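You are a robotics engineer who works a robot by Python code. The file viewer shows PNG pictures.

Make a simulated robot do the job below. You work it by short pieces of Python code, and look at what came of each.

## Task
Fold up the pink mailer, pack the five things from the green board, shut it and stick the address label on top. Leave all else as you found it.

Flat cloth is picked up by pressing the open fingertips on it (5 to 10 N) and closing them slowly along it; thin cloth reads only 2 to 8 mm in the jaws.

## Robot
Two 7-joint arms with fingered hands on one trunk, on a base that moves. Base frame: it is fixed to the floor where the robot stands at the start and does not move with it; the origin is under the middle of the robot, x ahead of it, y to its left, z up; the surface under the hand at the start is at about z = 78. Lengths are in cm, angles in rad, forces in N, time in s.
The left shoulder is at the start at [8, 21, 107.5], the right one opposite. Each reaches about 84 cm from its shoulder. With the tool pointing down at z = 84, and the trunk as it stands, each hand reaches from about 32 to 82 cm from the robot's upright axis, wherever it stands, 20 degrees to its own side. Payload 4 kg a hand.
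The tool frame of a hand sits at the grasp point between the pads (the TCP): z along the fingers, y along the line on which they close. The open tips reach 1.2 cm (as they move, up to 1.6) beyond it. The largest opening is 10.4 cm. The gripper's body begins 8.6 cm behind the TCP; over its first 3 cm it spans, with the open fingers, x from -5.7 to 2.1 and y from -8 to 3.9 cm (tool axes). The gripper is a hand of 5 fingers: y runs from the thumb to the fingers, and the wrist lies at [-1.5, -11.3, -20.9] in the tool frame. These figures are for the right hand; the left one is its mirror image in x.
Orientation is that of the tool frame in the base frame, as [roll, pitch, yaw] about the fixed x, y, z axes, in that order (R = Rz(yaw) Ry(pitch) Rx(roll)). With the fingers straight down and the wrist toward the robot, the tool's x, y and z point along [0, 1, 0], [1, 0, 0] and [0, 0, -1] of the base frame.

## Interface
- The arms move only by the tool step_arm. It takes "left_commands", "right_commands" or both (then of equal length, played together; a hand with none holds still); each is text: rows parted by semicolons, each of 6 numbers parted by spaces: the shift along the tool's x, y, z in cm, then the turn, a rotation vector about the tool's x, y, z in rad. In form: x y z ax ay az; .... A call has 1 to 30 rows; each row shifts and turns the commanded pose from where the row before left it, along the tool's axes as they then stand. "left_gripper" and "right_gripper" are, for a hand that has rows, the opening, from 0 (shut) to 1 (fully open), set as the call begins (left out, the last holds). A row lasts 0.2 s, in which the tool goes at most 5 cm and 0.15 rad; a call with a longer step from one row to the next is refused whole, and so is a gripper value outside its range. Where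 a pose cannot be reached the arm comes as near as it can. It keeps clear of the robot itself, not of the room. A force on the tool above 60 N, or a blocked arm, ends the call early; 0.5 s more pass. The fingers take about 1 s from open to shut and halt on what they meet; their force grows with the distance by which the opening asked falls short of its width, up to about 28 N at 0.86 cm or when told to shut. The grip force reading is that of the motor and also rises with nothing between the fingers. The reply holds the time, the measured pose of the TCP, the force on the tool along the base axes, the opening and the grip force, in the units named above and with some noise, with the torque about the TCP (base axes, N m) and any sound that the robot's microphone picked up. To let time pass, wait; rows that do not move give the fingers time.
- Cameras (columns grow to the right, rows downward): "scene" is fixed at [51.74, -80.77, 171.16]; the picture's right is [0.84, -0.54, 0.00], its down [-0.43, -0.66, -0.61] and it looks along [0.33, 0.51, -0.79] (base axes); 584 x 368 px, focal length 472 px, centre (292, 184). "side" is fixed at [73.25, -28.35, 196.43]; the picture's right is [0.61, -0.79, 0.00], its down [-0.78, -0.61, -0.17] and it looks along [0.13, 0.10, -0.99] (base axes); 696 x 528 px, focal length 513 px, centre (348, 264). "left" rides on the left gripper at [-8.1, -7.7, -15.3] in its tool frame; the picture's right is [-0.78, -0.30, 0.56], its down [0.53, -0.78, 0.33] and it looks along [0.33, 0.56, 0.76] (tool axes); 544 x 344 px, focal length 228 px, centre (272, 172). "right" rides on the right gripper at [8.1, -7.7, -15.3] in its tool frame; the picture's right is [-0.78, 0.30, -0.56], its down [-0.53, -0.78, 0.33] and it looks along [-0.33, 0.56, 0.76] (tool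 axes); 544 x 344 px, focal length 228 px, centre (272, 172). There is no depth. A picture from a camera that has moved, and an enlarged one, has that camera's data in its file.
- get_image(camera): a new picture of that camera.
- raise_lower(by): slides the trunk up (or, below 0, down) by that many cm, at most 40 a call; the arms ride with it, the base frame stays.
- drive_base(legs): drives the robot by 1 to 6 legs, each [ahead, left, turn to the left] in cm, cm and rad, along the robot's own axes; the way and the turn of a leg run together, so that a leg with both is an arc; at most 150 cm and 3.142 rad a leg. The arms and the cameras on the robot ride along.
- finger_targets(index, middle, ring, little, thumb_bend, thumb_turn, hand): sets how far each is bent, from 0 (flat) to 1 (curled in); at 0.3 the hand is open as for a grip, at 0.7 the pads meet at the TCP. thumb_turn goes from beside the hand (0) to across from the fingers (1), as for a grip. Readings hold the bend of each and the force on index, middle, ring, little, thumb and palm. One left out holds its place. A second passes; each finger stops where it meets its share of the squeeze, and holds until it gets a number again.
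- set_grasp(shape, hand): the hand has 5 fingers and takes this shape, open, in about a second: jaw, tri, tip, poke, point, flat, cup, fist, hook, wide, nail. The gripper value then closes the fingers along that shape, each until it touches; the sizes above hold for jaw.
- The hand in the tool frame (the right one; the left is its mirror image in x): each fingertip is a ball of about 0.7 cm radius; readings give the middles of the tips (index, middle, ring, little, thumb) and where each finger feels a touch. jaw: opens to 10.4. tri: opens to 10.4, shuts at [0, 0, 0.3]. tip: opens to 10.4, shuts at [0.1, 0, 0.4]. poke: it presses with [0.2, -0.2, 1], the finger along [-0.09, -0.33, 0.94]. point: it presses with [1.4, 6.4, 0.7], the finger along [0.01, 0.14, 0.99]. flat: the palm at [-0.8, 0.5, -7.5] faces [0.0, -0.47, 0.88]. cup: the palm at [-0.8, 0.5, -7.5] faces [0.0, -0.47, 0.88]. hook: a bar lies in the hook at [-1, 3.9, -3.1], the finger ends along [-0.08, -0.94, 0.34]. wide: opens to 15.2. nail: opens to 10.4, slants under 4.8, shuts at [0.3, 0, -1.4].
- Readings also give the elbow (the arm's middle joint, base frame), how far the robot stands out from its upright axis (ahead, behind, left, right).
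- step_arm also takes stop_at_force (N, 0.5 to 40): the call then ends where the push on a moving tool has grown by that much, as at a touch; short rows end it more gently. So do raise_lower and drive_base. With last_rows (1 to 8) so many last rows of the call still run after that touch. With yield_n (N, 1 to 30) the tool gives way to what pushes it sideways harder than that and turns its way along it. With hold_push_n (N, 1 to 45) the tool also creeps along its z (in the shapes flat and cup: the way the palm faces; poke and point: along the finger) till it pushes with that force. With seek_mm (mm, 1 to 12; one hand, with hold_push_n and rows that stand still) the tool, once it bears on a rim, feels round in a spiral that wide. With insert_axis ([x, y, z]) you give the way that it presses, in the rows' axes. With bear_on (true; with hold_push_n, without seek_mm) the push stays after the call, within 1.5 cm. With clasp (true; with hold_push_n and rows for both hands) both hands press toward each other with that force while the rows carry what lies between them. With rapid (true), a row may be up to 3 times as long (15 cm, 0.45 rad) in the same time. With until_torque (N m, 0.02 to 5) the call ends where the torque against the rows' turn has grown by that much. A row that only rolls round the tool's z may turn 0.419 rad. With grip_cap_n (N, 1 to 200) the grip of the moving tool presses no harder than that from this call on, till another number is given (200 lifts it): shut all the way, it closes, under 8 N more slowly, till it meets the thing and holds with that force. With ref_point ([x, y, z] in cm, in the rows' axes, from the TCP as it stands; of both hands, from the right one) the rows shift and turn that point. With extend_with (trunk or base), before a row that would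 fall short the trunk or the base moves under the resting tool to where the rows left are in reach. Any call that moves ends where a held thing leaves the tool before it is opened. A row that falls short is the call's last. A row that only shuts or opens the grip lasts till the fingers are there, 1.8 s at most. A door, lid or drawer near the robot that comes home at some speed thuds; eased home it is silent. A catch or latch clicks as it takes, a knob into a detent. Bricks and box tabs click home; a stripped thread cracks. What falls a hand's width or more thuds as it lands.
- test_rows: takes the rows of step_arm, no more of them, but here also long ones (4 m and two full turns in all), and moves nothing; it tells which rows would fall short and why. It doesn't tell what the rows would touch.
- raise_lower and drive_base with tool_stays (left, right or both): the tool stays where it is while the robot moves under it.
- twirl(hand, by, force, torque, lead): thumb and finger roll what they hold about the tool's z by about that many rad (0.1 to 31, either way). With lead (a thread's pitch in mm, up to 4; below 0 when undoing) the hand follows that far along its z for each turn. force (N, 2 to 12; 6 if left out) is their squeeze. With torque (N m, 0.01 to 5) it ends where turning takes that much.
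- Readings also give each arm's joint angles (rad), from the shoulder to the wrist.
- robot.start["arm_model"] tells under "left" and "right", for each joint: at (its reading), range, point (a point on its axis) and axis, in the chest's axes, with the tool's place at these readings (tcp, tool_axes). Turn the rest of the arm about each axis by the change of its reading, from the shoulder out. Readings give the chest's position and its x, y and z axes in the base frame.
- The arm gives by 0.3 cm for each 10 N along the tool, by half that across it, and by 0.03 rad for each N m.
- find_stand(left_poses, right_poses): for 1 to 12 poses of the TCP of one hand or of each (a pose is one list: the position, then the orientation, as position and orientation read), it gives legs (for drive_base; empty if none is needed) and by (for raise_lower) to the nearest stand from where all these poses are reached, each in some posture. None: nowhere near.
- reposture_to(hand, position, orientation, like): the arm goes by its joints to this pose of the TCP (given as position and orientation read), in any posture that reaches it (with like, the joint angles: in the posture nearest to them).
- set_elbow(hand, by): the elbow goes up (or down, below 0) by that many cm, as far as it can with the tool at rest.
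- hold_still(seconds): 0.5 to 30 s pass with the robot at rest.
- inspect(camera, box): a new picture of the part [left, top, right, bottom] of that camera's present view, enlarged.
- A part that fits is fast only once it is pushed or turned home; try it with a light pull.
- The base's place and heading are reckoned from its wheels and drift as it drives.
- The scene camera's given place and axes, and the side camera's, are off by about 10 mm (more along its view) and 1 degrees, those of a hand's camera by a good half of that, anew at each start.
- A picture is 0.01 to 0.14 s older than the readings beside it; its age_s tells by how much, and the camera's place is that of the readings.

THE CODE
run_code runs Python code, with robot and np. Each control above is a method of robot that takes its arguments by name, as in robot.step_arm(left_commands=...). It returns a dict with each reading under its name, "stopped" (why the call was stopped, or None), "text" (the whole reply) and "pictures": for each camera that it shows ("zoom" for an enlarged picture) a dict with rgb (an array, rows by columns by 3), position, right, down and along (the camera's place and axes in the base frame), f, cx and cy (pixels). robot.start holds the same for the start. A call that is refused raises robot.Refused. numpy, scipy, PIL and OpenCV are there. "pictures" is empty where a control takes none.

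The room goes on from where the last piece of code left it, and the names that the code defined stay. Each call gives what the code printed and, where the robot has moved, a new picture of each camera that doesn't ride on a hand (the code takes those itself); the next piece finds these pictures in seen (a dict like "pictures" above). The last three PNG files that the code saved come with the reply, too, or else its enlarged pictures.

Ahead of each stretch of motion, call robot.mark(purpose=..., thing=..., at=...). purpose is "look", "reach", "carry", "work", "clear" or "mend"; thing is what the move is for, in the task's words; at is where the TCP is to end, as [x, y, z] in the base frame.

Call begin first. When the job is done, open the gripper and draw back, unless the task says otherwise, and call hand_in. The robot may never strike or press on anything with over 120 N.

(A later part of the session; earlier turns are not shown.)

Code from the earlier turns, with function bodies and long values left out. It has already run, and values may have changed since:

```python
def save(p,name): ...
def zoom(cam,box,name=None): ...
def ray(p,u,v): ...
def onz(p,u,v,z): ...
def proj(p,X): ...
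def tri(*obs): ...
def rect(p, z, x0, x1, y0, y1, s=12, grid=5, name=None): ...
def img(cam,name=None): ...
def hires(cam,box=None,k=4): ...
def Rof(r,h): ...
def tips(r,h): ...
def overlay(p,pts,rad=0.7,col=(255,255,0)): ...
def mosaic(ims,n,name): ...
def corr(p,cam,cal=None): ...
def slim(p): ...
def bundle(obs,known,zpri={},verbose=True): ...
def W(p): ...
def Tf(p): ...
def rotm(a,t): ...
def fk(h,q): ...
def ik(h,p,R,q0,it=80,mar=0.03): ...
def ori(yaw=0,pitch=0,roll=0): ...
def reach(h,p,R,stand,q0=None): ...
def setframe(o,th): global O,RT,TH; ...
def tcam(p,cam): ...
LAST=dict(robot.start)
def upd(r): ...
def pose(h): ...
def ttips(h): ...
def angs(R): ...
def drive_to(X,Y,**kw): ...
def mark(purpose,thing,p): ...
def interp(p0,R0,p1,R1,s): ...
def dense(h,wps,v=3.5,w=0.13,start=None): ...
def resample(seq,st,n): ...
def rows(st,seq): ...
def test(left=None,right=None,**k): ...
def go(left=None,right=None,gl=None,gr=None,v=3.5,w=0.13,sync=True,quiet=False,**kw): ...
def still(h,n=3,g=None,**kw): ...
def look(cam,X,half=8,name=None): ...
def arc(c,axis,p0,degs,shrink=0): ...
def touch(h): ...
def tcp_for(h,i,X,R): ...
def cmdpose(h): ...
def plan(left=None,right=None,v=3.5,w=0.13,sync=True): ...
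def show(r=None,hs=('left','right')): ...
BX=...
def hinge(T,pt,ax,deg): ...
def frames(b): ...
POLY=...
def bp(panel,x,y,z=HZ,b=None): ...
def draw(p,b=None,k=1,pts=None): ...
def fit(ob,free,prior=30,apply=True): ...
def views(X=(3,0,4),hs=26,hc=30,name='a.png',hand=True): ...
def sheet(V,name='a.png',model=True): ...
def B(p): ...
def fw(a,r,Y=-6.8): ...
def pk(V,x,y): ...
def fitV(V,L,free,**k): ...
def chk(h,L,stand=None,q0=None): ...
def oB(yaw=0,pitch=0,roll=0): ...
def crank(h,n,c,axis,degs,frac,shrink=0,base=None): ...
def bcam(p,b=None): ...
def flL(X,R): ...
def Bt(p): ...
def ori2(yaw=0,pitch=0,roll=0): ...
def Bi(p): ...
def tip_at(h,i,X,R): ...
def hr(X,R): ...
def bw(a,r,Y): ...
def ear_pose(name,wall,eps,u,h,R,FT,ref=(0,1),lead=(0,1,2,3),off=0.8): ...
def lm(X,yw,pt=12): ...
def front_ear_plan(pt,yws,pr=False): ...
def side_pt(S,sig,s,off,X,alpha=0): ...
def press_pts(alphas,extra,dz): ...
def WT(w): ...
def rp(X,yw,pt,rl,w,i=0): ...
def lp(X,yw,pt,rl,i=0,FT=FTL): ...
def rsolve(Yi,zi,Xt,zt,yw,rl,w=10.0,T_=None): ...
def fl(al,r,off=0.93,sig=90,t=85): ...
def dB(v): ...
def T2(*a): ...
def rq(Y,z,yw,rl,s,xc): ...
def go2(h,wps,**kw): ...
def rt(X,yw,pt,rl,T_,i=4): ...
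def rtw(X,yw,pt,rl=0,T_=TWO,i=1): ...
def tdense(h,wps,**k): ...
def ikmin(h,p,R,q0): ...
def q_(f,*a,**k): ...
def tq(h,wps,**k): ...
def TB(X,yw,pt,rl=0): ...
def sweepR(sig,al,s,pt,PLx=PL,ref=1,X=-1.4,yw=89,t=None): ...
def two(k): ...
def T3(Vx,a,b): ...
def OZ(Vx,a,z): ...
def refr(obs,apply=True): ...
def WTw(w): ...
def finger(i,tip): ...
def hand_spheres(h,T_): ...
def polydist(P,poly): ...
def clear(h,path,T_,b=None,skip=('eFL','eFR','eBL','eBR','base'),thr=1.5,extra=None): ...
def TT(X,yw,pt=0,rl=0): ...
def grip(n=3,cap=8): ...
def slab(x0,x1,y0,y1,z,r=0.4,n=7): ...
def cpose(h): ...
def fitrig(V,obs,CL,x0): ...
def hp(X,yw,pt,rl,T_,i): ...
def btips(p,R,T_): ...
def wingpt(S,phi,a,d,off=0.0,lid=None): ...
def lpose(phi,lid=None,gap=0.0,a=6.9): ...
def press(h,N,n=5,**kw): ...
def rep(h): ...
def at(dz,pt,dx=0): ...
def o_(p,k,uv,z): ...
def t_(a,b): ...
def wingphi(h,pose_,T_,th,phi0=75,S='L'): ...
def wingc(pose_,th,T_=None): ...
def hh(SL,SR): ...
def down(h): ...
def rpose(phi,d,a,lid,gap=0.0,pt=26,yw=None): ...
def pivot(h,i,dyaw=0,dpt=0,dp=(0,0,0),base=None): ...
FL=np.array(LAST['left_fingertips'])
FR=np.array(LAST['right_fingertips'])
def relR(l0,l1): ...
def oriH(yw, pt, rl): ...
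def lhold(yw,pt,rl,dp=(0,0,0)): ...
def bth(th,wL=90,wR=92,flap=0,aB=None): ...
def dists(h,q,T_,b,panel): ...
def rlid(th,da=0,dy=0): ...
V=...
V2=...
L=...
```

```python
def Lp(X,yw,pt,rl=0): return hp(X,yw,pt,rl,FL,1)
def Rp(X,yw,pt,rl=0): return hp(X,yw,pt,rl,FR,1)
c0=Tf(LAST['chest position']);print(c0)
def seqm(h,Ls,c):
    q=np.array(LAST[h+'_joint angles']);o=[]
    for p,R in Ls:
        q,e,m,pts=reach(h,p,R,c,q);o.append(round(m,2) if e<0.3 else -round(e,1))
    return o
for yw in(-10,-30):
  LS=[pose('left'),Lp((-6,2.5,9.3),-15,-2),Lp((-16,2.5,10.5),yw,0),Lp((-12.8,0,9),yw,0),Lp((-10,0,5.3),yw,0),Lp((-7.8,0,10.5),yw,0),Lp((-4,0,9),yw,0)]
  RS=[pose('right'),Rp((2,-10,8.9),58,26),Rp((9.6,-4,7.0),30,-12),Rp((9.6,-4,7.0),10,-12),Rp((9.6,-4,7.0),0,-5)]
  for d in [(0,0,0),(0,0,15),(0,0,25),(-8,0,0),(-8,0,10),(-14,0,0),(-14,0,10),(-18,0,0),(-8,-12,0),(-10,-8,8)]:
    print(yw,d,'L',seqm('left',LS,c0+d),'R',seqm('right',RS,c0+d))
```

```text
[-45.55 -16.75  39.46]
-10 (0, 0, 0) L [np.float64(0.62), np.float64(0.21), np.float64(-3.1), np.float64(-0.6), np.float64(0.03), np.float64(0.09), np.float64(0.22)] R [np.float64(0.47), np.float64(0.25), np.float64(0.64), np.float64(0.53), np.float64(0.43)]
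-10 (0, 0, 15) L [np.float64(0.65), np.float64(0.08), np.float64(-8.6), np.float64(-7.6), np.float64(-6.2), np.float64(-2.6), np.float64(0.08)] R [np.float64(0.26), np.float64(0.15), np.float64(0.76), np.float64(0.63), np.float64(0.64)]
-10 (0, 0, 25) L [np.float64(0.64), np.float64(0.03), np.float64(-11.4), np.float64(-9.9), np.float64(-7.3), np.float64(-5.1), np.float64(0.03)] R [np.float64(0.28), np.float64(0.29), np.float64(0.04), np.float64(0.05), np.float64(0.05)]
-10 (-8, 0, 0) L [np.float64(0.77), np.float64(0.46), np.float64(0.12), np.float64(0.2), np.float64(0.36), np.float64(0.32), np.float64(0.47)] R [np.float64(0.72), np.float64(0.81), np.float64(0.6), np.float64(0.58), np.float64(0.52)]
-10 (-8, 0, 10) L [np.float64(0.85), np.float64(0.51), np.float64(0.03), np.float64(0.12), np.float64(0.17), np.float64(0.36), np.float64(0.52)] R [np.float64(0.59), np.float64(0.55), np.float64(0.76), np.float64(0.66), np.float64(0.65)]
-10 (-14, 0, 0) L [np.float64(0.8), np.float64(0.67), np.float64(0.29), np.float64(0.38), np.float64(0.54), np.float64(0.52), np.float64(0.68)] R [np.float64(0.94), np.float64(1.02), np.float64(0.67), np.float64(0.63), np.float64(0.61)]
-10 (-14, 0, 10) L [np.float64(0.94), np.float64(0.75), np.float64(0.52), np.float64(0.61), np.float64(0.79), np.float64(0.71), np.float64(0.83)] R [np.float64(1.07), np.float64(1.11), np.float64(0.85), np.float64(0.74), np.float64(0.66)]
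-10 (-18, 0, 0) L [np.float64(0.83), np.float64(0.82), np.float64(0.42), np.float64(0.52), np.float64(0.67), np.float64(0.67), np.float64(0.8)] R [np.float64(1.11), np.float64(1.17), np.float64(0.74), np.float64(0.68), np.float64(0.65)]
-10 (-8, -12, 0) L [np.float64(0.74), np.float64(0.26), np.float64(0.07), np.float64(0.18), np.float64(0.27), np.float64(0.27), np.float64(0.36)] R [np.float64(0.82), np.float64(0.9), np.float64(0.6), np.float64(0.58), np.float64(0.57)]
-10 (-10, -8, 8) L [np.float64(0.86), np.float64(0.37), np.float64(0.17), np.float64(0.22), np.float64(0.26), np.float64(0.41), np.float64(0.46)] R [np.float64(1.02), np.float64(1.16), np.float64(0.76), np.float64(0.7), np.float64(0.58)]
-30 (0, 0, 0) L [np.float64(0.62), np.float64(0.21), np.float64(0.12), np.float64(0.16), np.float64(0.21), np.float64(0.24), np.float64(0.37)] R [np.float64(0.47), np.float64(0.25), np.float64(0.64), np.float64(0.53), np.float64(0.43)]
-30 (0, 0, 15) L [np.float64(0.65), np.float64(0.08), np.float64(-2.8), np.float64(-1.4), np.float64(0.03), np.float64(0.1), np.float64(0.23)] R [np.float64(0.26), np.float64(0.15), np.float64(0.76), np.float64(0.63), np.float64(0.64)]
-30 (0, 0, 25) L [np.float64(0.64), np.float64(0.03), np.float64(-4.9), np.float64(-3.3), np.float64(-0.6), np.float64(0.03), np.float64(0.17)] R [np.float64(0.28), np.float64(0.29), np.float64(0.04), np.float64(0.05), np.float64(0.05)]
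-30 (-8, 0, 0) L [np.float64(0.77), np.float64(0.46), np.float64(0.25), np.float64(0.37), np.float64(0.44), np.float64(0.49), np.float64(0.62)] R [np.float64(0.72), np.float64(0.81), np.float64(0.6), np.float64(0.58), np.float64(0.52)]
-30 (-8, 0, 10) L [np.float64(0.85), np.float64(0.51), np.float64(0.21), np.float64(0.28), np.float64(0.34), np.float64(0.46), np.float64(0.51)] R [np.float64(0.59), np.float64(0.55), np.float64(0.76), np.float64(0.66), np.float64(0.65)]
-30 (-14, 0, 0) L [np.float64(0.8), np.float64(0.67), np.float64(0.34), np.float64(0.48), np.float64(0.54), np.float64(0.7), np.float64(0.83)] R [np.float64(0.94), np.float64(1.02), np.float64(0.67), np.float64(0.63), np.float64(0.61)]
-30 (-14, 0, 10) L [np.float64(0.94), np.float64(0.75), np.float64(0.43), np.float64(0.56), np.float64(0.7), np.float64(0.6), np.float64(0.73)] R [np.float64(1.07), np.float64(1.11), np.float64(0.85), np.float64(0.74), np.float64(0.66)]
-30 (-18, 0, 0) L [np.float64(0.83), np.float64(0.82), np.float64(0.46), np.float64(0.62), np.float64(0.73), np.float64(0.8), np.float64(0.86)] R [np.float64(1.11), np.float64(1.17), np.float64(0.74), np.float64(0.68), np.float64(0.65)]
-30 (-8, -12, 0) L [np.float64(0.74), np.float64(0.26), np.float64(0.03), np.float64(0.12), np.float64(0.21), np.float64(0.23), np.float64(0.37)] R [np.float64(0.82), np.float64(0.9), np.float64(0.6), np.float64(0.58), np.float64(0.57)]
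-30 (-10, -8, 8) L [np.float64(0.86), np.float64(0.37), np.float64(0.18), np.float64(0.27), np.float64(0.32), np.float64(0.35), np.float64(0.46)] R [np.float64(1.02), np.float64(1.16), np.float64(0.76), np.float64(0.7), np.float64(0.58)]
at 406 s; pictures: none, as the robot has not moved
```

```python
from scipy.optimize import brentq
TR=np.array(LAST['right_fingertips']);qR=pose('right')
print('now',dists('right',qR,TR,BX,'lid'),dists('right',qR,TR,BX,'wR'),btips(*qR,TR).round(2).tolist(),angs(qR[1])-[BX['yaw'],0,0])
def lidc(X,b):
    F=frames(b)['lid'];return (X-F[:3,3])@F[:3,:3]-[15.45,0,0]
print(lidc(ttips('right')[0],BX))
def ronlid(th,a,Y,yw,pt=26.5,rl=0,pen=0.1,T_=None,aB=90.5):
    T_=TR if T_ is None else T_
    b=bth(th,aB=aB);R=ori2(BX['yaw']+yw,pt,rl);F=frames(b)['lid']
    def q(off): return (F@np.array([15.45+a,Y,-off,1]))[:3]-R@T_[0],R
    def f(off):
        Sp,N=hand_spheres('right',T_);p=q(off)[0];X=p+Sp[:,:3]@R.T;k=[i for i,n in enumerate(N) if n!='thumb' and n!='thenar']
        return (polydist((X-F[:3,3])@F[:3,:3],POLY['lid'])-Sp[:,3])[k].min()+pen
    off=4.0
    while f(off)>0: off-=0.02
    return q(off)
RP={}
for th,a,Y,yw,rl in[(62.5,8.9,-10.1,49.5,0),(57,8.9,-9.9,53,0),(52,9.0,-9.6,57,0),(47,9.1,-9.3,60,0),(40,9.2,-9.1,60,0),(30,9.2,-8.9,60,-2),(20,9.2,-8.6,60,-4),(10,9.2,-8.3,60,-5),(1,9.2,-8.0,60,-5)]:
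    q=ronlid(th,a,Y,yw,rl=rl);RP[th]=q;b=bth(th,aB=90.5,wR=88)
    print(th,Bi(q[0]).round(1),'lid',dists('right',q,TR,b,'lid'),'wing',dists('right',q,TR,b,'wR'),{k:v[:2] for k,v in clear('right',[q],TR,b=b,thr=1.0).items() if k not in('lid','wR')},btips(*q,TR)[[0,1,4]].round(1).tolist())
print(Bi(qR[0]),Bi(cmdpose('right')[0]))
print(seqm('right',list(RP.values()),c0),seqm('right',list(RP.values()),c0+[-16,0,0]))
TL=np.array(LAST['left_fingertips'])
for th in(52,47,44): print(th,clear('left',[pose('left')],TL,b=bth(th,aB=90.5),thr=2.5))
```

```text
now (-0.15, 'index3') (-0.15, 'index3') [[4.78, -10.12, 16.07], [7.1, -10.7, 16.11], [8.27, -12.86, 16.0], [8.33, -16.1, 16.2], [0.19, -11.97, 16.43]] [49.37 26.73  0.32]
[  8.53 -10.12  -1.15]
62.5 [  0.7 -16.5  10. ] lid (-0.11, 'index3') wing (-0.11, 'index3') {} [[4.7, -10.1, 16.4], [7.0, -10.7, 16.5], [0.1, -11.9, 16.8]]
57 [  0.3 -16.5   9.7] lid (-0.1, 'index2') wing (-0.1, 'index2') {} [[4.0, -9.9, 16.1], [6.3, -10.3, 16.2], [-0.5, -12.0, 16.5]]
52 [  0.1 -16.5   9.5] lid (-0.11, 'index2') wing (-0.11, 'index2') {} [[3.2, -9.6, 15.9], [5.6, -9.9, 15.9], [-1.1, -12.0, 16.2]]
47 [ -0.3 -16.3   9.1] lid (-0.1, 'index2') wing (-0.1, 'index2') {} [[2.5, -9.3, 15.5], [4.9, -9.5, 15.6], [-1.7, -12.0, 15.9]]
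40 [ -1.3 -16.1   8.5] lid (-0.1, 'index2') wing (-0.1, 'index2') {} [[1.5, -9.1, 14.9], [3.9, -9.3, 14.9], [-2.7, -11.8, 15.2]]
30 [ -2.3 -16.    7.2] lid (-0.11, 'index2') wing (-0.13, 'thumb') {} [[0.3, -8.9, 13.6], [2.7, -9.1, 13.7], [-3.9, -11.5, 13.8]]
20 [ -3.  -15.9   5.8] lid (-0.41, 'thumb') wing (-0.42, 'thumb') {} [[-0.6, -8.6, 12.1], [1.8, -8.7, 12.3], [-4.8, -11.2, 12.3]]
10 [ -3.6 -15.6   4.2] lid (-0.46, 'thumb') wing (-0.46, 'thumb') {'flap': (0.8, 'thumb')} [[-1.3, -8.3, 10.5], [1.1, -8.4, 10.7], [-5.5, -10.9, 10.6]]
1 [ -3.9 -15.3   2.5] lid (-0.11, 'index3') wing (-0.05, 'index2') {'flap': (0.8, 'thumb'), 'sR': (0.1, 'thumb'), 'tR': (0.1, 'thumb'), 'uR': (0.1, 'index2')} [[-1.6, -8.0, 8.8], [0.8, -8.1, 9.1], [-5.7, -10.6, 9.0]]
[  0.75 -16.49   9.62] [  0.72 -16.43   9.56]
[np.float64(0.45), np.float64(0.47), np.float64(0.5), np.float64(0.52), np.float64(0.48), np.float64(0.4), np.float64(0.33), np.float64(0.27), np.float64(0.23)] [np.float64(1.01), np.float64(1.03), np.float64(1.07), np.float64(1.09), np.float64(1.07), np.float64(1.04), np.float64(1.03), np.float64(1.04), np.float64(1.08)]
52 {'front': (0.9, 'thenar', 0), 'wL': (2.3, 'palm', 0)}
47 {'front': (0.9, 'thenar', 0), 'flap': (1.2, 'wrist', 0), 'wL': (2.0, 'palm', 0)}
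44 {'front': (0.9, 'thenar', 0), 'flap': (0.3, 'wrist', 0), 'wL': (1.9, 'palm', 0)}
at 406 s; pictures: none, as the robot has not moved
```

```python
wp=[ronlid(57,8.7,-9.9,53),ronlid(52,8.9,-9.6,58),ronlid(48,9.0,-9.3,62)]
mark('work','lid of the pink mailer',wp[-1][0])
r=go(right=wp,v=0.6,w=0.06,stop_at_force=6);rep('right');print(LAST['left_finger forces'])
if not r.get('stopped'):
    mark('reach','flap of the pink mailer',pose('left')[0])
    r=upd(robot.drive_base(legs=[[-16,0,0]],tool_stays='both'));show(r);rep('left');rep('right');print(Tf(LAST['chest position']))
V={'a':look('side',B((0,0,9)),22),'b':look('scene',B((0,0,11)),30),'c':tcam(img('left'),'left'),'d':tcam(img('right'),'right')}
BX.update(bth(48,88,88));sheet(V,'b.png',True)
```

```text
right t=407.3 [ -2.46 -24.33   9.01] ypr [46.7 26.4  0.2] F [ 1.2 -7.2  1. ] w 9.59 ff [6.0, 0.0, 0.0, 0.1, 0.0, 0.0] elb [-37. -59.  19.] touch [(0, array([  0.58, -18.9 ,  15.68]))]
   box F [ 0.66 -0.41  4.01] touch [(0, [1.8, -10.5, 15.7])] tips [[2.7, -9.5, 15.3], [5.2, -9.6, 15.5], [6.8, -11.4, 15.4], [7.6, -14.6, 15.6], [-1.8, -12.0, 15.7]]
[0.0, 12.3, 0.1, 0.1, 0.0, 0.0]
left t=411.3 [-6.49 -3.03  3.41] ypr [-22.9 -15.1  -3. ] F [-1.3 -0.  10.9] w 0.0 ff [0.0, 10.6, 0.1, 0.0, 0.0, 0.0] elb [-30.  23.  36.] touch [(1, array([ 3.78, -6.13,  2.13]))]
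right t=411.3 [ -2.68 -23.85   9.04] ypr [47.4 26.2  0.1] F [ 1.7 -1.2  2.8] w 0.03 ff [2.9, 0.0, 0.1, 0.0, 0.1, 0.0] elb [-39. -57.  22.] touch [(0, array([ -0.04, -18.54,  15.81]))]
   box F [-1.94  1.67  8.48] touch [(1, [1.6, 2.6, 2.1])] tips [[0.5, 0.6, 3.3], [1.6, 2.7, 2.5], [1.3, 4.9, 3.0], [-0.2, 7.3, 4.8], [-2.9, -1.6, 6.6]]
   box F [ 0.66 -0.41  4.01] touch [(0, [1.1, -10.4, 15.8])] tips [[2.3, -9.0, 15.5], [4.8, -9.1, 15.5], [6.4, -10.9, 15.4], [7.2, -14.0, 15.6], [-2.3, -11.7, 15.8]]
[-61.7  -16.79  39.57]
at 411 s; pictures: scene, side, b.png
```

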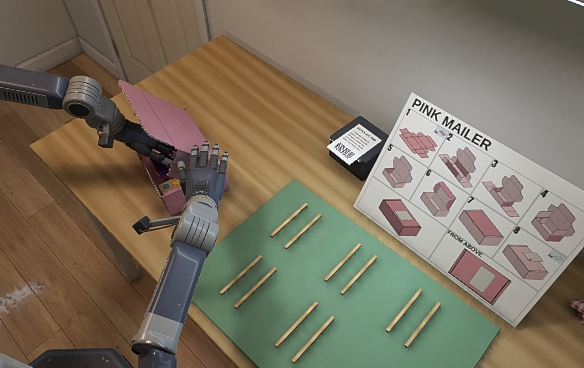

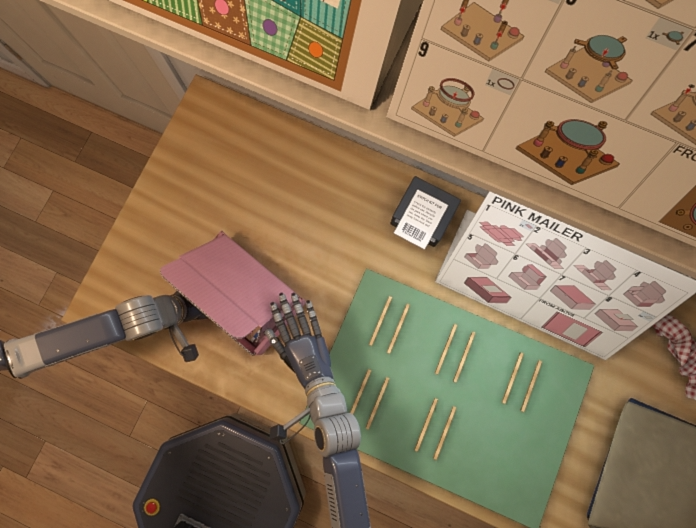

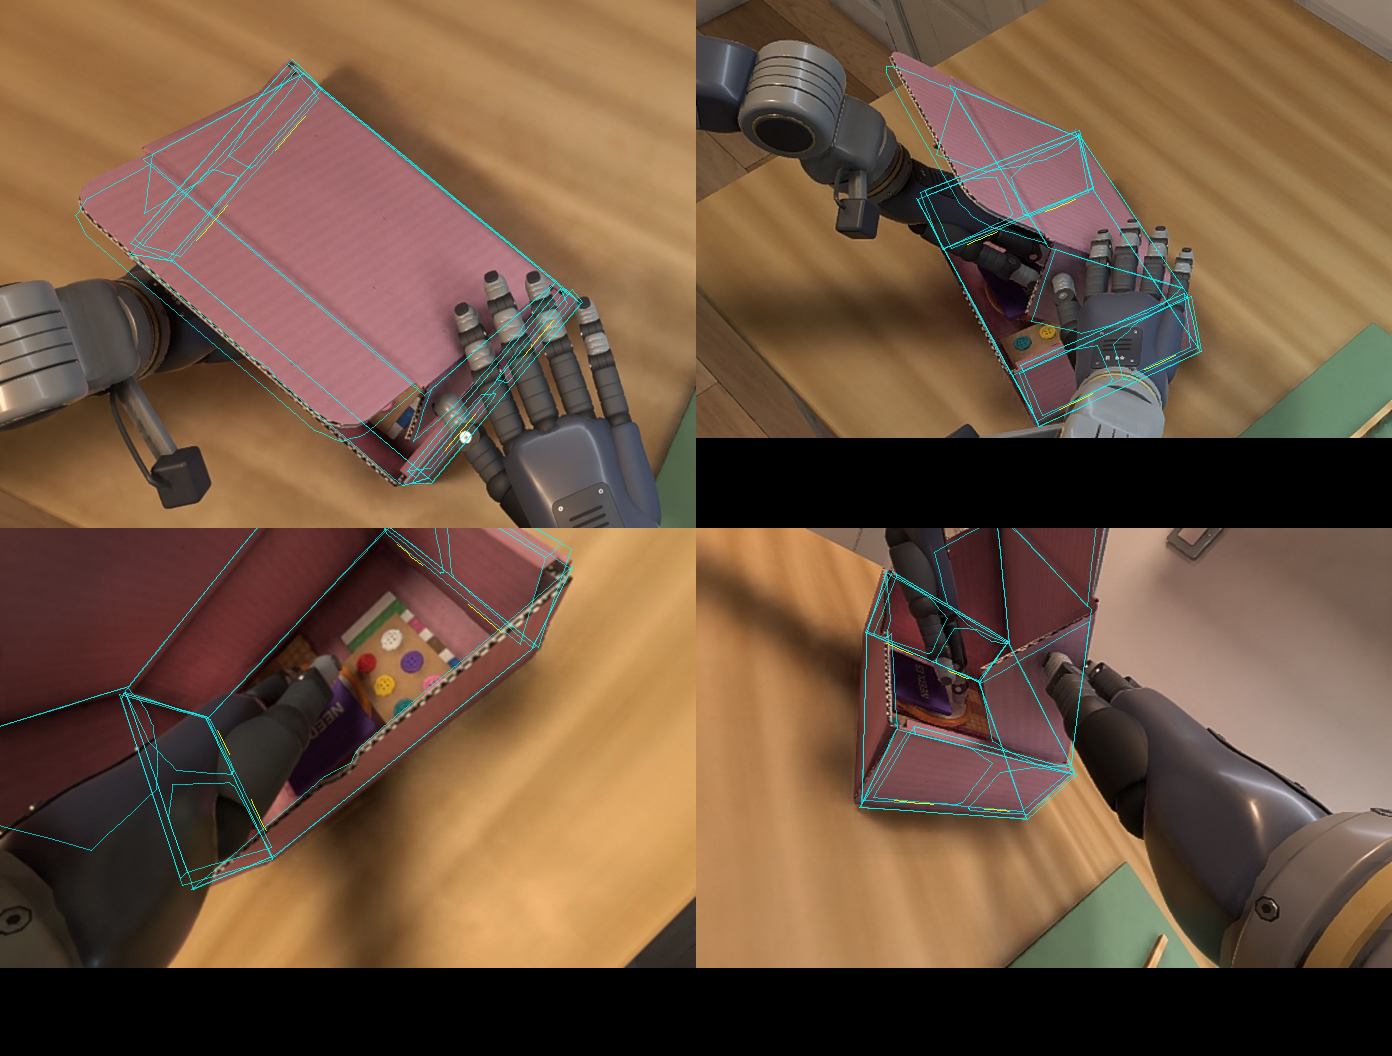

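```python
c0=Tf(LAST['chest position']);BX.update(bth(51,88,88))
print('now',dists('right',pose('right'),TR,BX,'lid'),lidc(ttips('right')[0],BX))
SEQ=[((1.6,2.6,2.2),-8,-15,-3,44),((0.6,2.7,3.6),-9,-12.5,-3,40),((-1.8,2.8,5.8),-10,-8,-3,35),((-5,2.8,8.2),-12,-3,-2,30),((-9,2.3,9.9),-14,0,-1,24),((-13.5,1.4,10.1),-17,0,0,17),((-16.2,0.6,10.4),-20,0,0,10),((-16.0,0,10.8),-20,0,0,4)]
LW=[];RW=[]
for X,yw,pt,rl,th in SEQ:
    q=Lp(X,yw,pt,rl);LW.append(q);b=bth(th,aB=90);qr=ronlid(th,9.1,-9.2,62,rl=1.0,pen=0.15,aB=90);RW.append(qr)
    print(th,{k:v[:2] for k,v in clear('left',[q],FL,b=b,thr=2.0).items()},'| R',btips(*qr,TR)[[0,4]].round(1).tolist(),{k:v[:2] for k,v in clear('right',[qr],TR,b=b,thr=0.6).items()})
print(seqm('left',LW,c0),seqm('right',RW,c0));print(tq('left',LW),tq('right',RW))
```

```text
now (-0.86, 'index2') [ 9.22 -8.97 -0.51]
44 {'front': (0.5, 'thenar'), 'flap': (0.6, 'wrist'), 'wL': (1.9, 'palm')} | R [[2.1, -9.2, 15.2], [-2.0, -12.0, 15.6]] {'lid': (-0.2, 'index2'), 'wR': (-0.2, 'index2')}
40 {'front': (1.2, 'thumb'), 'flap': (0.7, 'wrist')} | R [[1.5, -9.2, 14.7], [-2.5, -12.0, 15.1]] {'lid': (-0.2, 'index2'), 'wR': (-0.2, 'index2')}
35 {'front': (1.0, 'index1'), 'wL': (2.0, 'little2')} | R [[0.9, -9.2, 14.1], [-3.1, -12.0, 14.5]] {'lid': (-0.2, 'index2'), 'wR': (-0.2, 'index2')}
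30 {'front': (1.0, 'index3')} | R [[0.4, -9.2, 13.4], [-3.7, -12.0, 13.8]] {'lid': (-0.2, 'index2'), 'wR': (-0.2, 'index2')}
24 {'front': (1.4, 'middle3')} | R [[-0.2, -9.2, 12.5], [-4.3, -12.0, 12.9]] {'lid': (-0.2, 'index2'), 'wR': (-0.2, 'index2')}
17 {} | R [[-0.7, -9.2, 11.4], [-4.8, -12.0, 11.8]] {'lid': (-0.2, 'index2'), 'wR': (-0.2, 'index2')}
10 {'flap': (1.6, 'ring3')} | R [[-1.1, -9.2, 10.3], [-5.2, -12.0, 10.7]] {'lid': (-0.2, 'index2'), 'wR': (-0.2, 'index2')}
4 {'flap': (1.3, 'middle3')} | R [[-1.3, -9.2, 9.3], [-5.4, -12.0, 9.7]] {'lid': (-0.2, 'index3'), 'sR': (0.4, 'ring3'), 'tR': (0.4, 'ring3'), 'uR': (0.4, 'ring3'), 'wR': (-0.1, 'index2')}
[np.float64(0.81), np.float64(0.8), np.float64(0.8), np.float64(0.8), np.float64(0.63), np.float64(0.49), np.float64(0.42), np.float64(0.41)] [np.float64(1.12), np.float64(1.12), np.float64(1.1), np.float64(1.09), np.float64(1.09), np.float64(1.09), np.float64(1.11), np.float64(1.12)]
(10, 'every row is in reach') (8, 'every row is in reach')
at 411 s; pictures: scene, side
```

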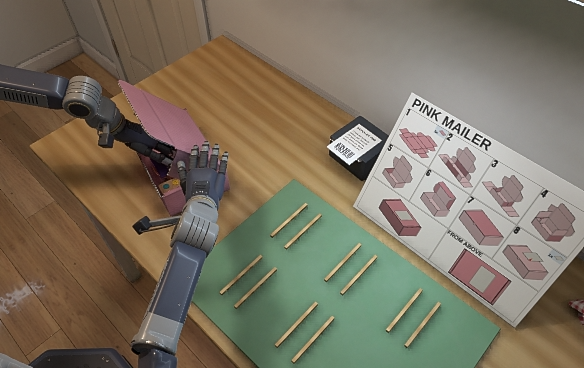

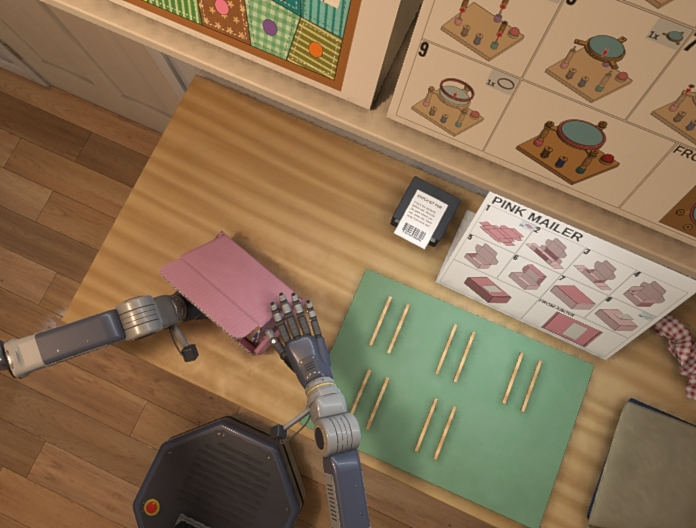

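```python
def both(Ls,Rs,ns,**kw):
    """waypoint-synchronised move; ns rows per segment"""
    out={}
    for h,wps in(('left',Ls),('right',Rs)):
        if wps is None: continue
        q0=cmdpose(h);o=[]
        for q,n in zip(wps,ns):
            q=q0 if q is None else q
            o+=[interp(q0[0],q0[1],q[0],q[1],(k+1)/n) for k in range(n)];q0=q
        out[h]=o
    return go(**out,v=4.9,w=0.149,**kw)
RW=[ronlid(th,9.1,-9.1,62,rl=1.0,pen=0.15,aB=90) for th in(41,37,32,27,22,15,8,3)]
mark('work','lid of the pink mailer',RW[3][0])
r=both([None]+LW[1:4],RW[:4],[2,2,2,2]);rep('left');rep('right')
V={'a':look('side',B((0,0,9)),22),'b':look('scene',B((0,0,11)),30),'c':tcam(img('left'),'left'),'d':tcam(img('right'),'right')}
BX.update(bth(30,88,88));sheet(V,'b.png',True)
```

```text
left t=413.4 [-12.46  -0.2    6.87] ypr [-26.9  -2.7  -2.4] F [ 0.2 -0.1 -0.4] w 0.0 ff [0.0, 0.0, 0.0, 0.0, 0.1, 0.0] elb [-38.  30.  37.] touch None
right t=413.4 [ -5.08 -23.29   6.79] ypr [46.5 27.   1.2] F [ 0.8 -1.1  3.9] w 0.03 ff [3.2, 0.0, 0.0, 0.0, 0.0, 0.1] elb [-41. -57.  20.] touch [(0, array([ -2.13, -18.11,  13.39]))]
   box F [-1.94  1.67  8.48] touch [] tips [[-6.4, 1.1, 8.9], [-5.3, 3.2, 7.9], [-5.2, 5.4, 8.6], [-6.9, 8.0, 10.0], [-10.6, -0.7, 11.4]]
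   box F [ 0.66 -0.41  4.01] touch [(0, [-1.0, -10.5, 13.4])] tips [[-0.0, -9.1, 13.3], [2.5, -9.3, 13.3], [4.1, -11.2, 13.2], [4.8, -14.3, 13.3], [-4.7, -11.9, 13.6]]
at 413 s; pictures: scene, side, b.png
```

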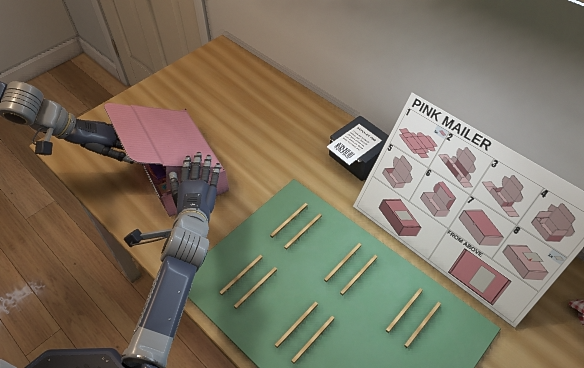

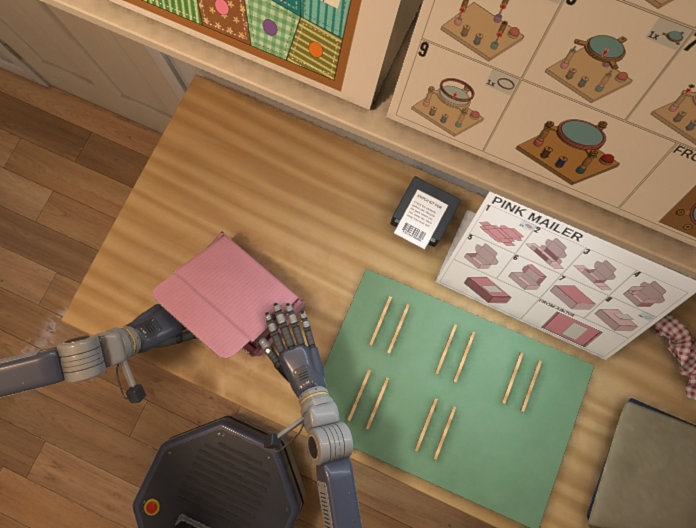

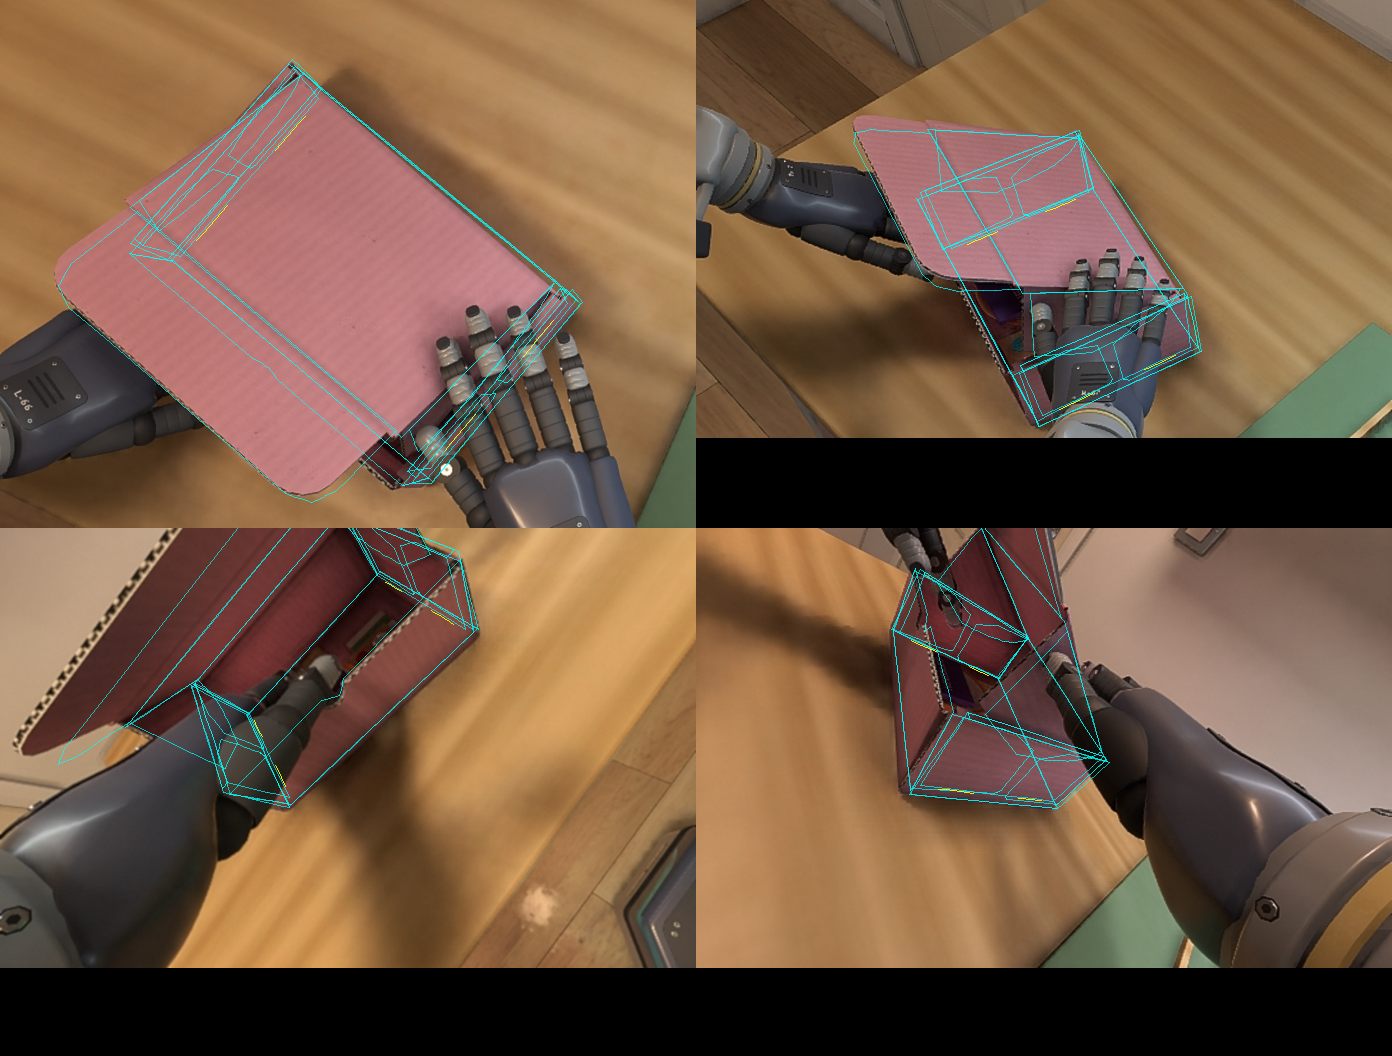

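```python
RW=[ronlid(th,9.1,-9.1,62,rl=1.0,pen=0.15,aB=90) for th in(21,14,7,2)]
LW2=[Lp((-9.3,2.3,10.0),-14,0,-1),Lp((-13.7,1.4,10.1),-17,0,0),Lp((-16.4,0.6,10.4),-20,0,0),Lp((-16.2,0,11.0),-20,0,0)]
mark('work','lid of the pink mailer',RW[3][0])
r=both(LW2,RW,[2,2,2,2]);rep('left');rep('right')
V={'a':look('side',B((-2,0,8)),20),'b':look('scene',B((-2,0,8)),24),'c':tcam(img('left'),'left'),'d':tcam(img('right'),'right')}
BX.update(bth(4,90,90));sheet(V,'a.png',False);sheet(V,'b.png',True)
```

```text
left t=415.5 [-23.79   1.02   9.2 ] ypr [-34.9  -0.5   0.5] F [-0.5 -0.3 -0.7] w 0.0 ff [0.0, 0.1, 0.0, 0.1, 0.0, 0.0] elb [-46.  33.  39.] touch None
right t=415.5 [ -6.46 -22.95   2.42] ypr [46.8 26.2  0.9] F [1.5 1.  2.4] w 9.6 ff [2.5, 0.2, 0.0, 0.0, 0.0, 0.1] elb [-43. -56.  18.] touch [(0, array([ -2.27, -16.62,   8.37]))]
   box F [-1.94  1.67  8.48] touch [] tips [[-18.3, -2.0, 11.5], [-16.8, -0.1, 10.6], [-16.5, 2.1, 11.5], [-17.9, 4.8, 12.9], [-22.8, -3.3, 13.8]]
   box F [ 0.66 -0.41  4.01] touch [(0, [-1.6, -9.1, 8.4])] tips [[-1.5, -9.1, 8.7], [1.0, -9.2, 8.8], [2.6, -11.1, 8.7], [3.4, -14.2, 8.9], [-6.1, -11.9, 9.2]]
at 415 s; pictures: scene, side, a.png, b.png
```

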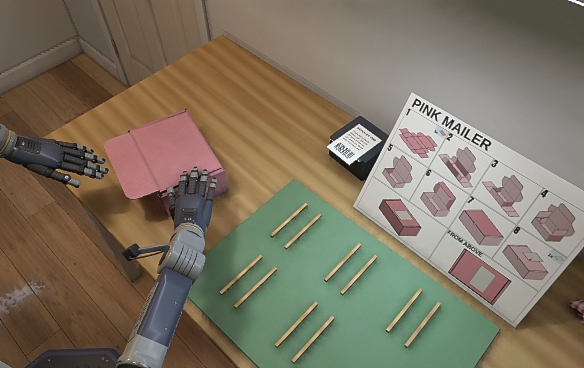

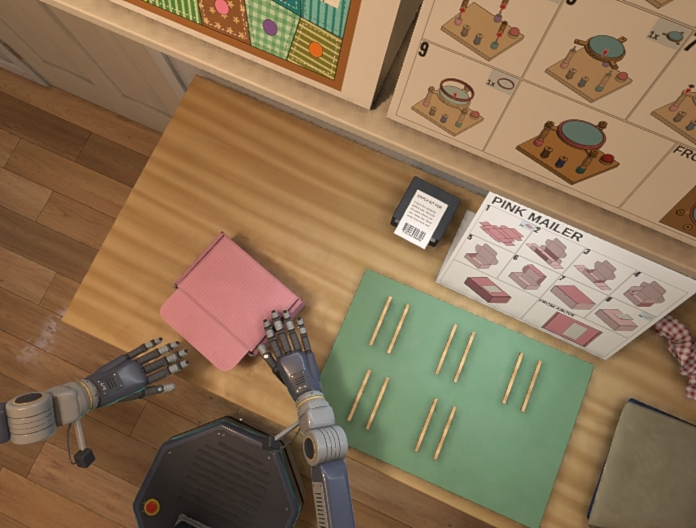

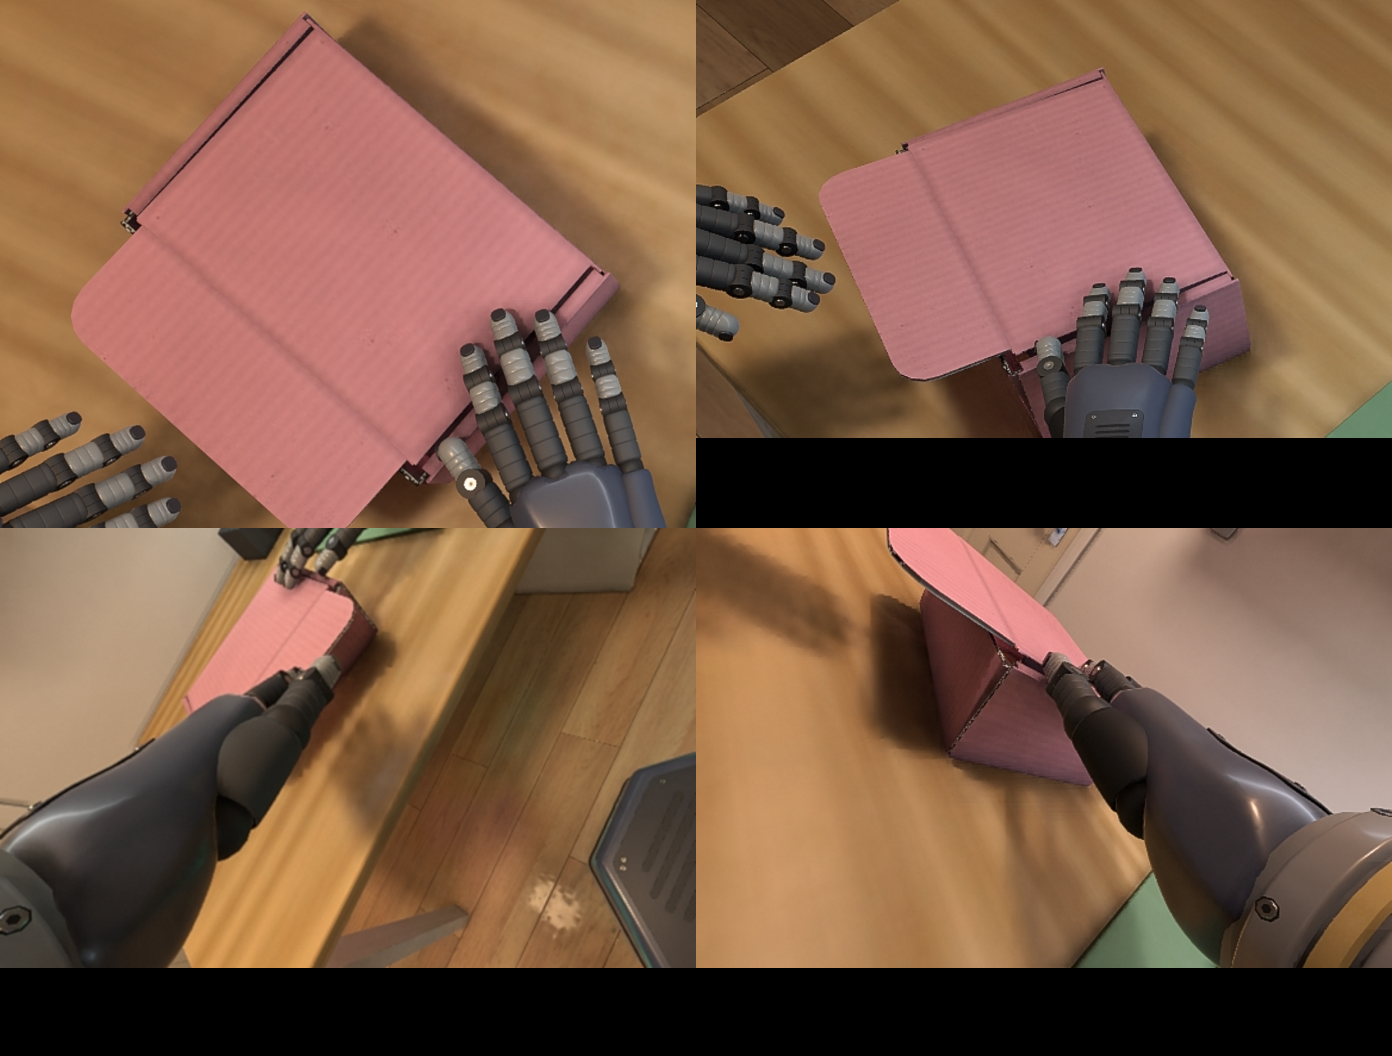

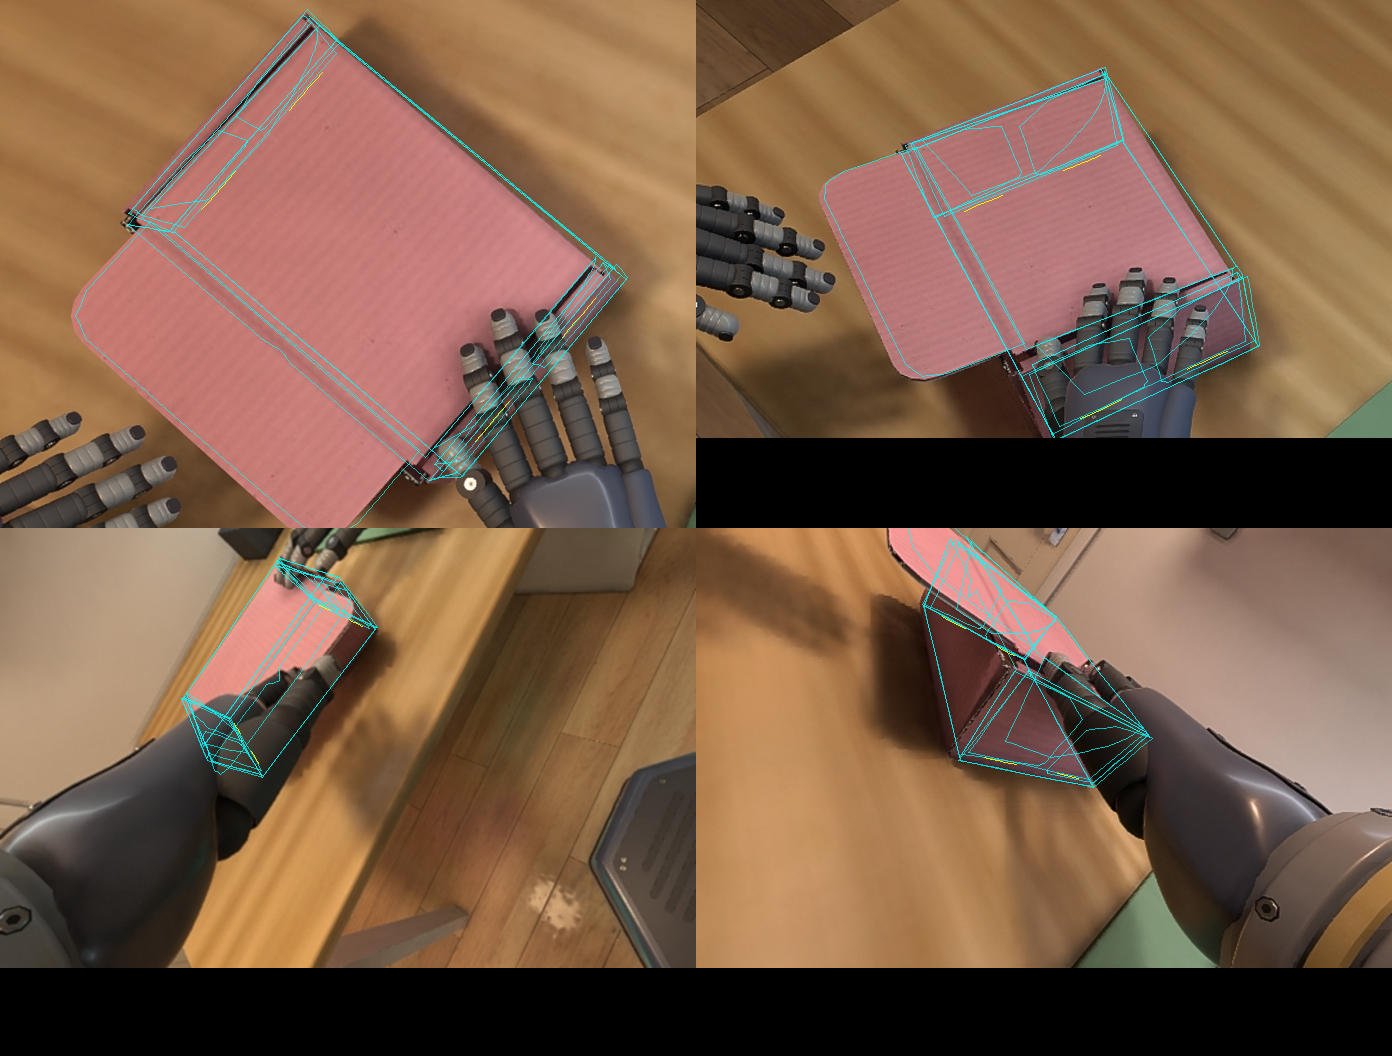

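```python
p=B((-0.3,0.08,0));BX.update(x=p[0],y=p[1],yaw=BX['yaw']-1.0)
V2={'a':look('side',B((-7,10,8)),6),'b':look('side',B((-7,-10,8)),6),'c':look('side',B((7,-10,8)),6),'d':look('right',B((-8,-11,6)),8)}
sheet(V2,'a.png',False);sheet(V2,'b.png',True);sheet(V,'c.png',True)
```

```text
at 415 s; pictures: a.png, b.png, c.png
```

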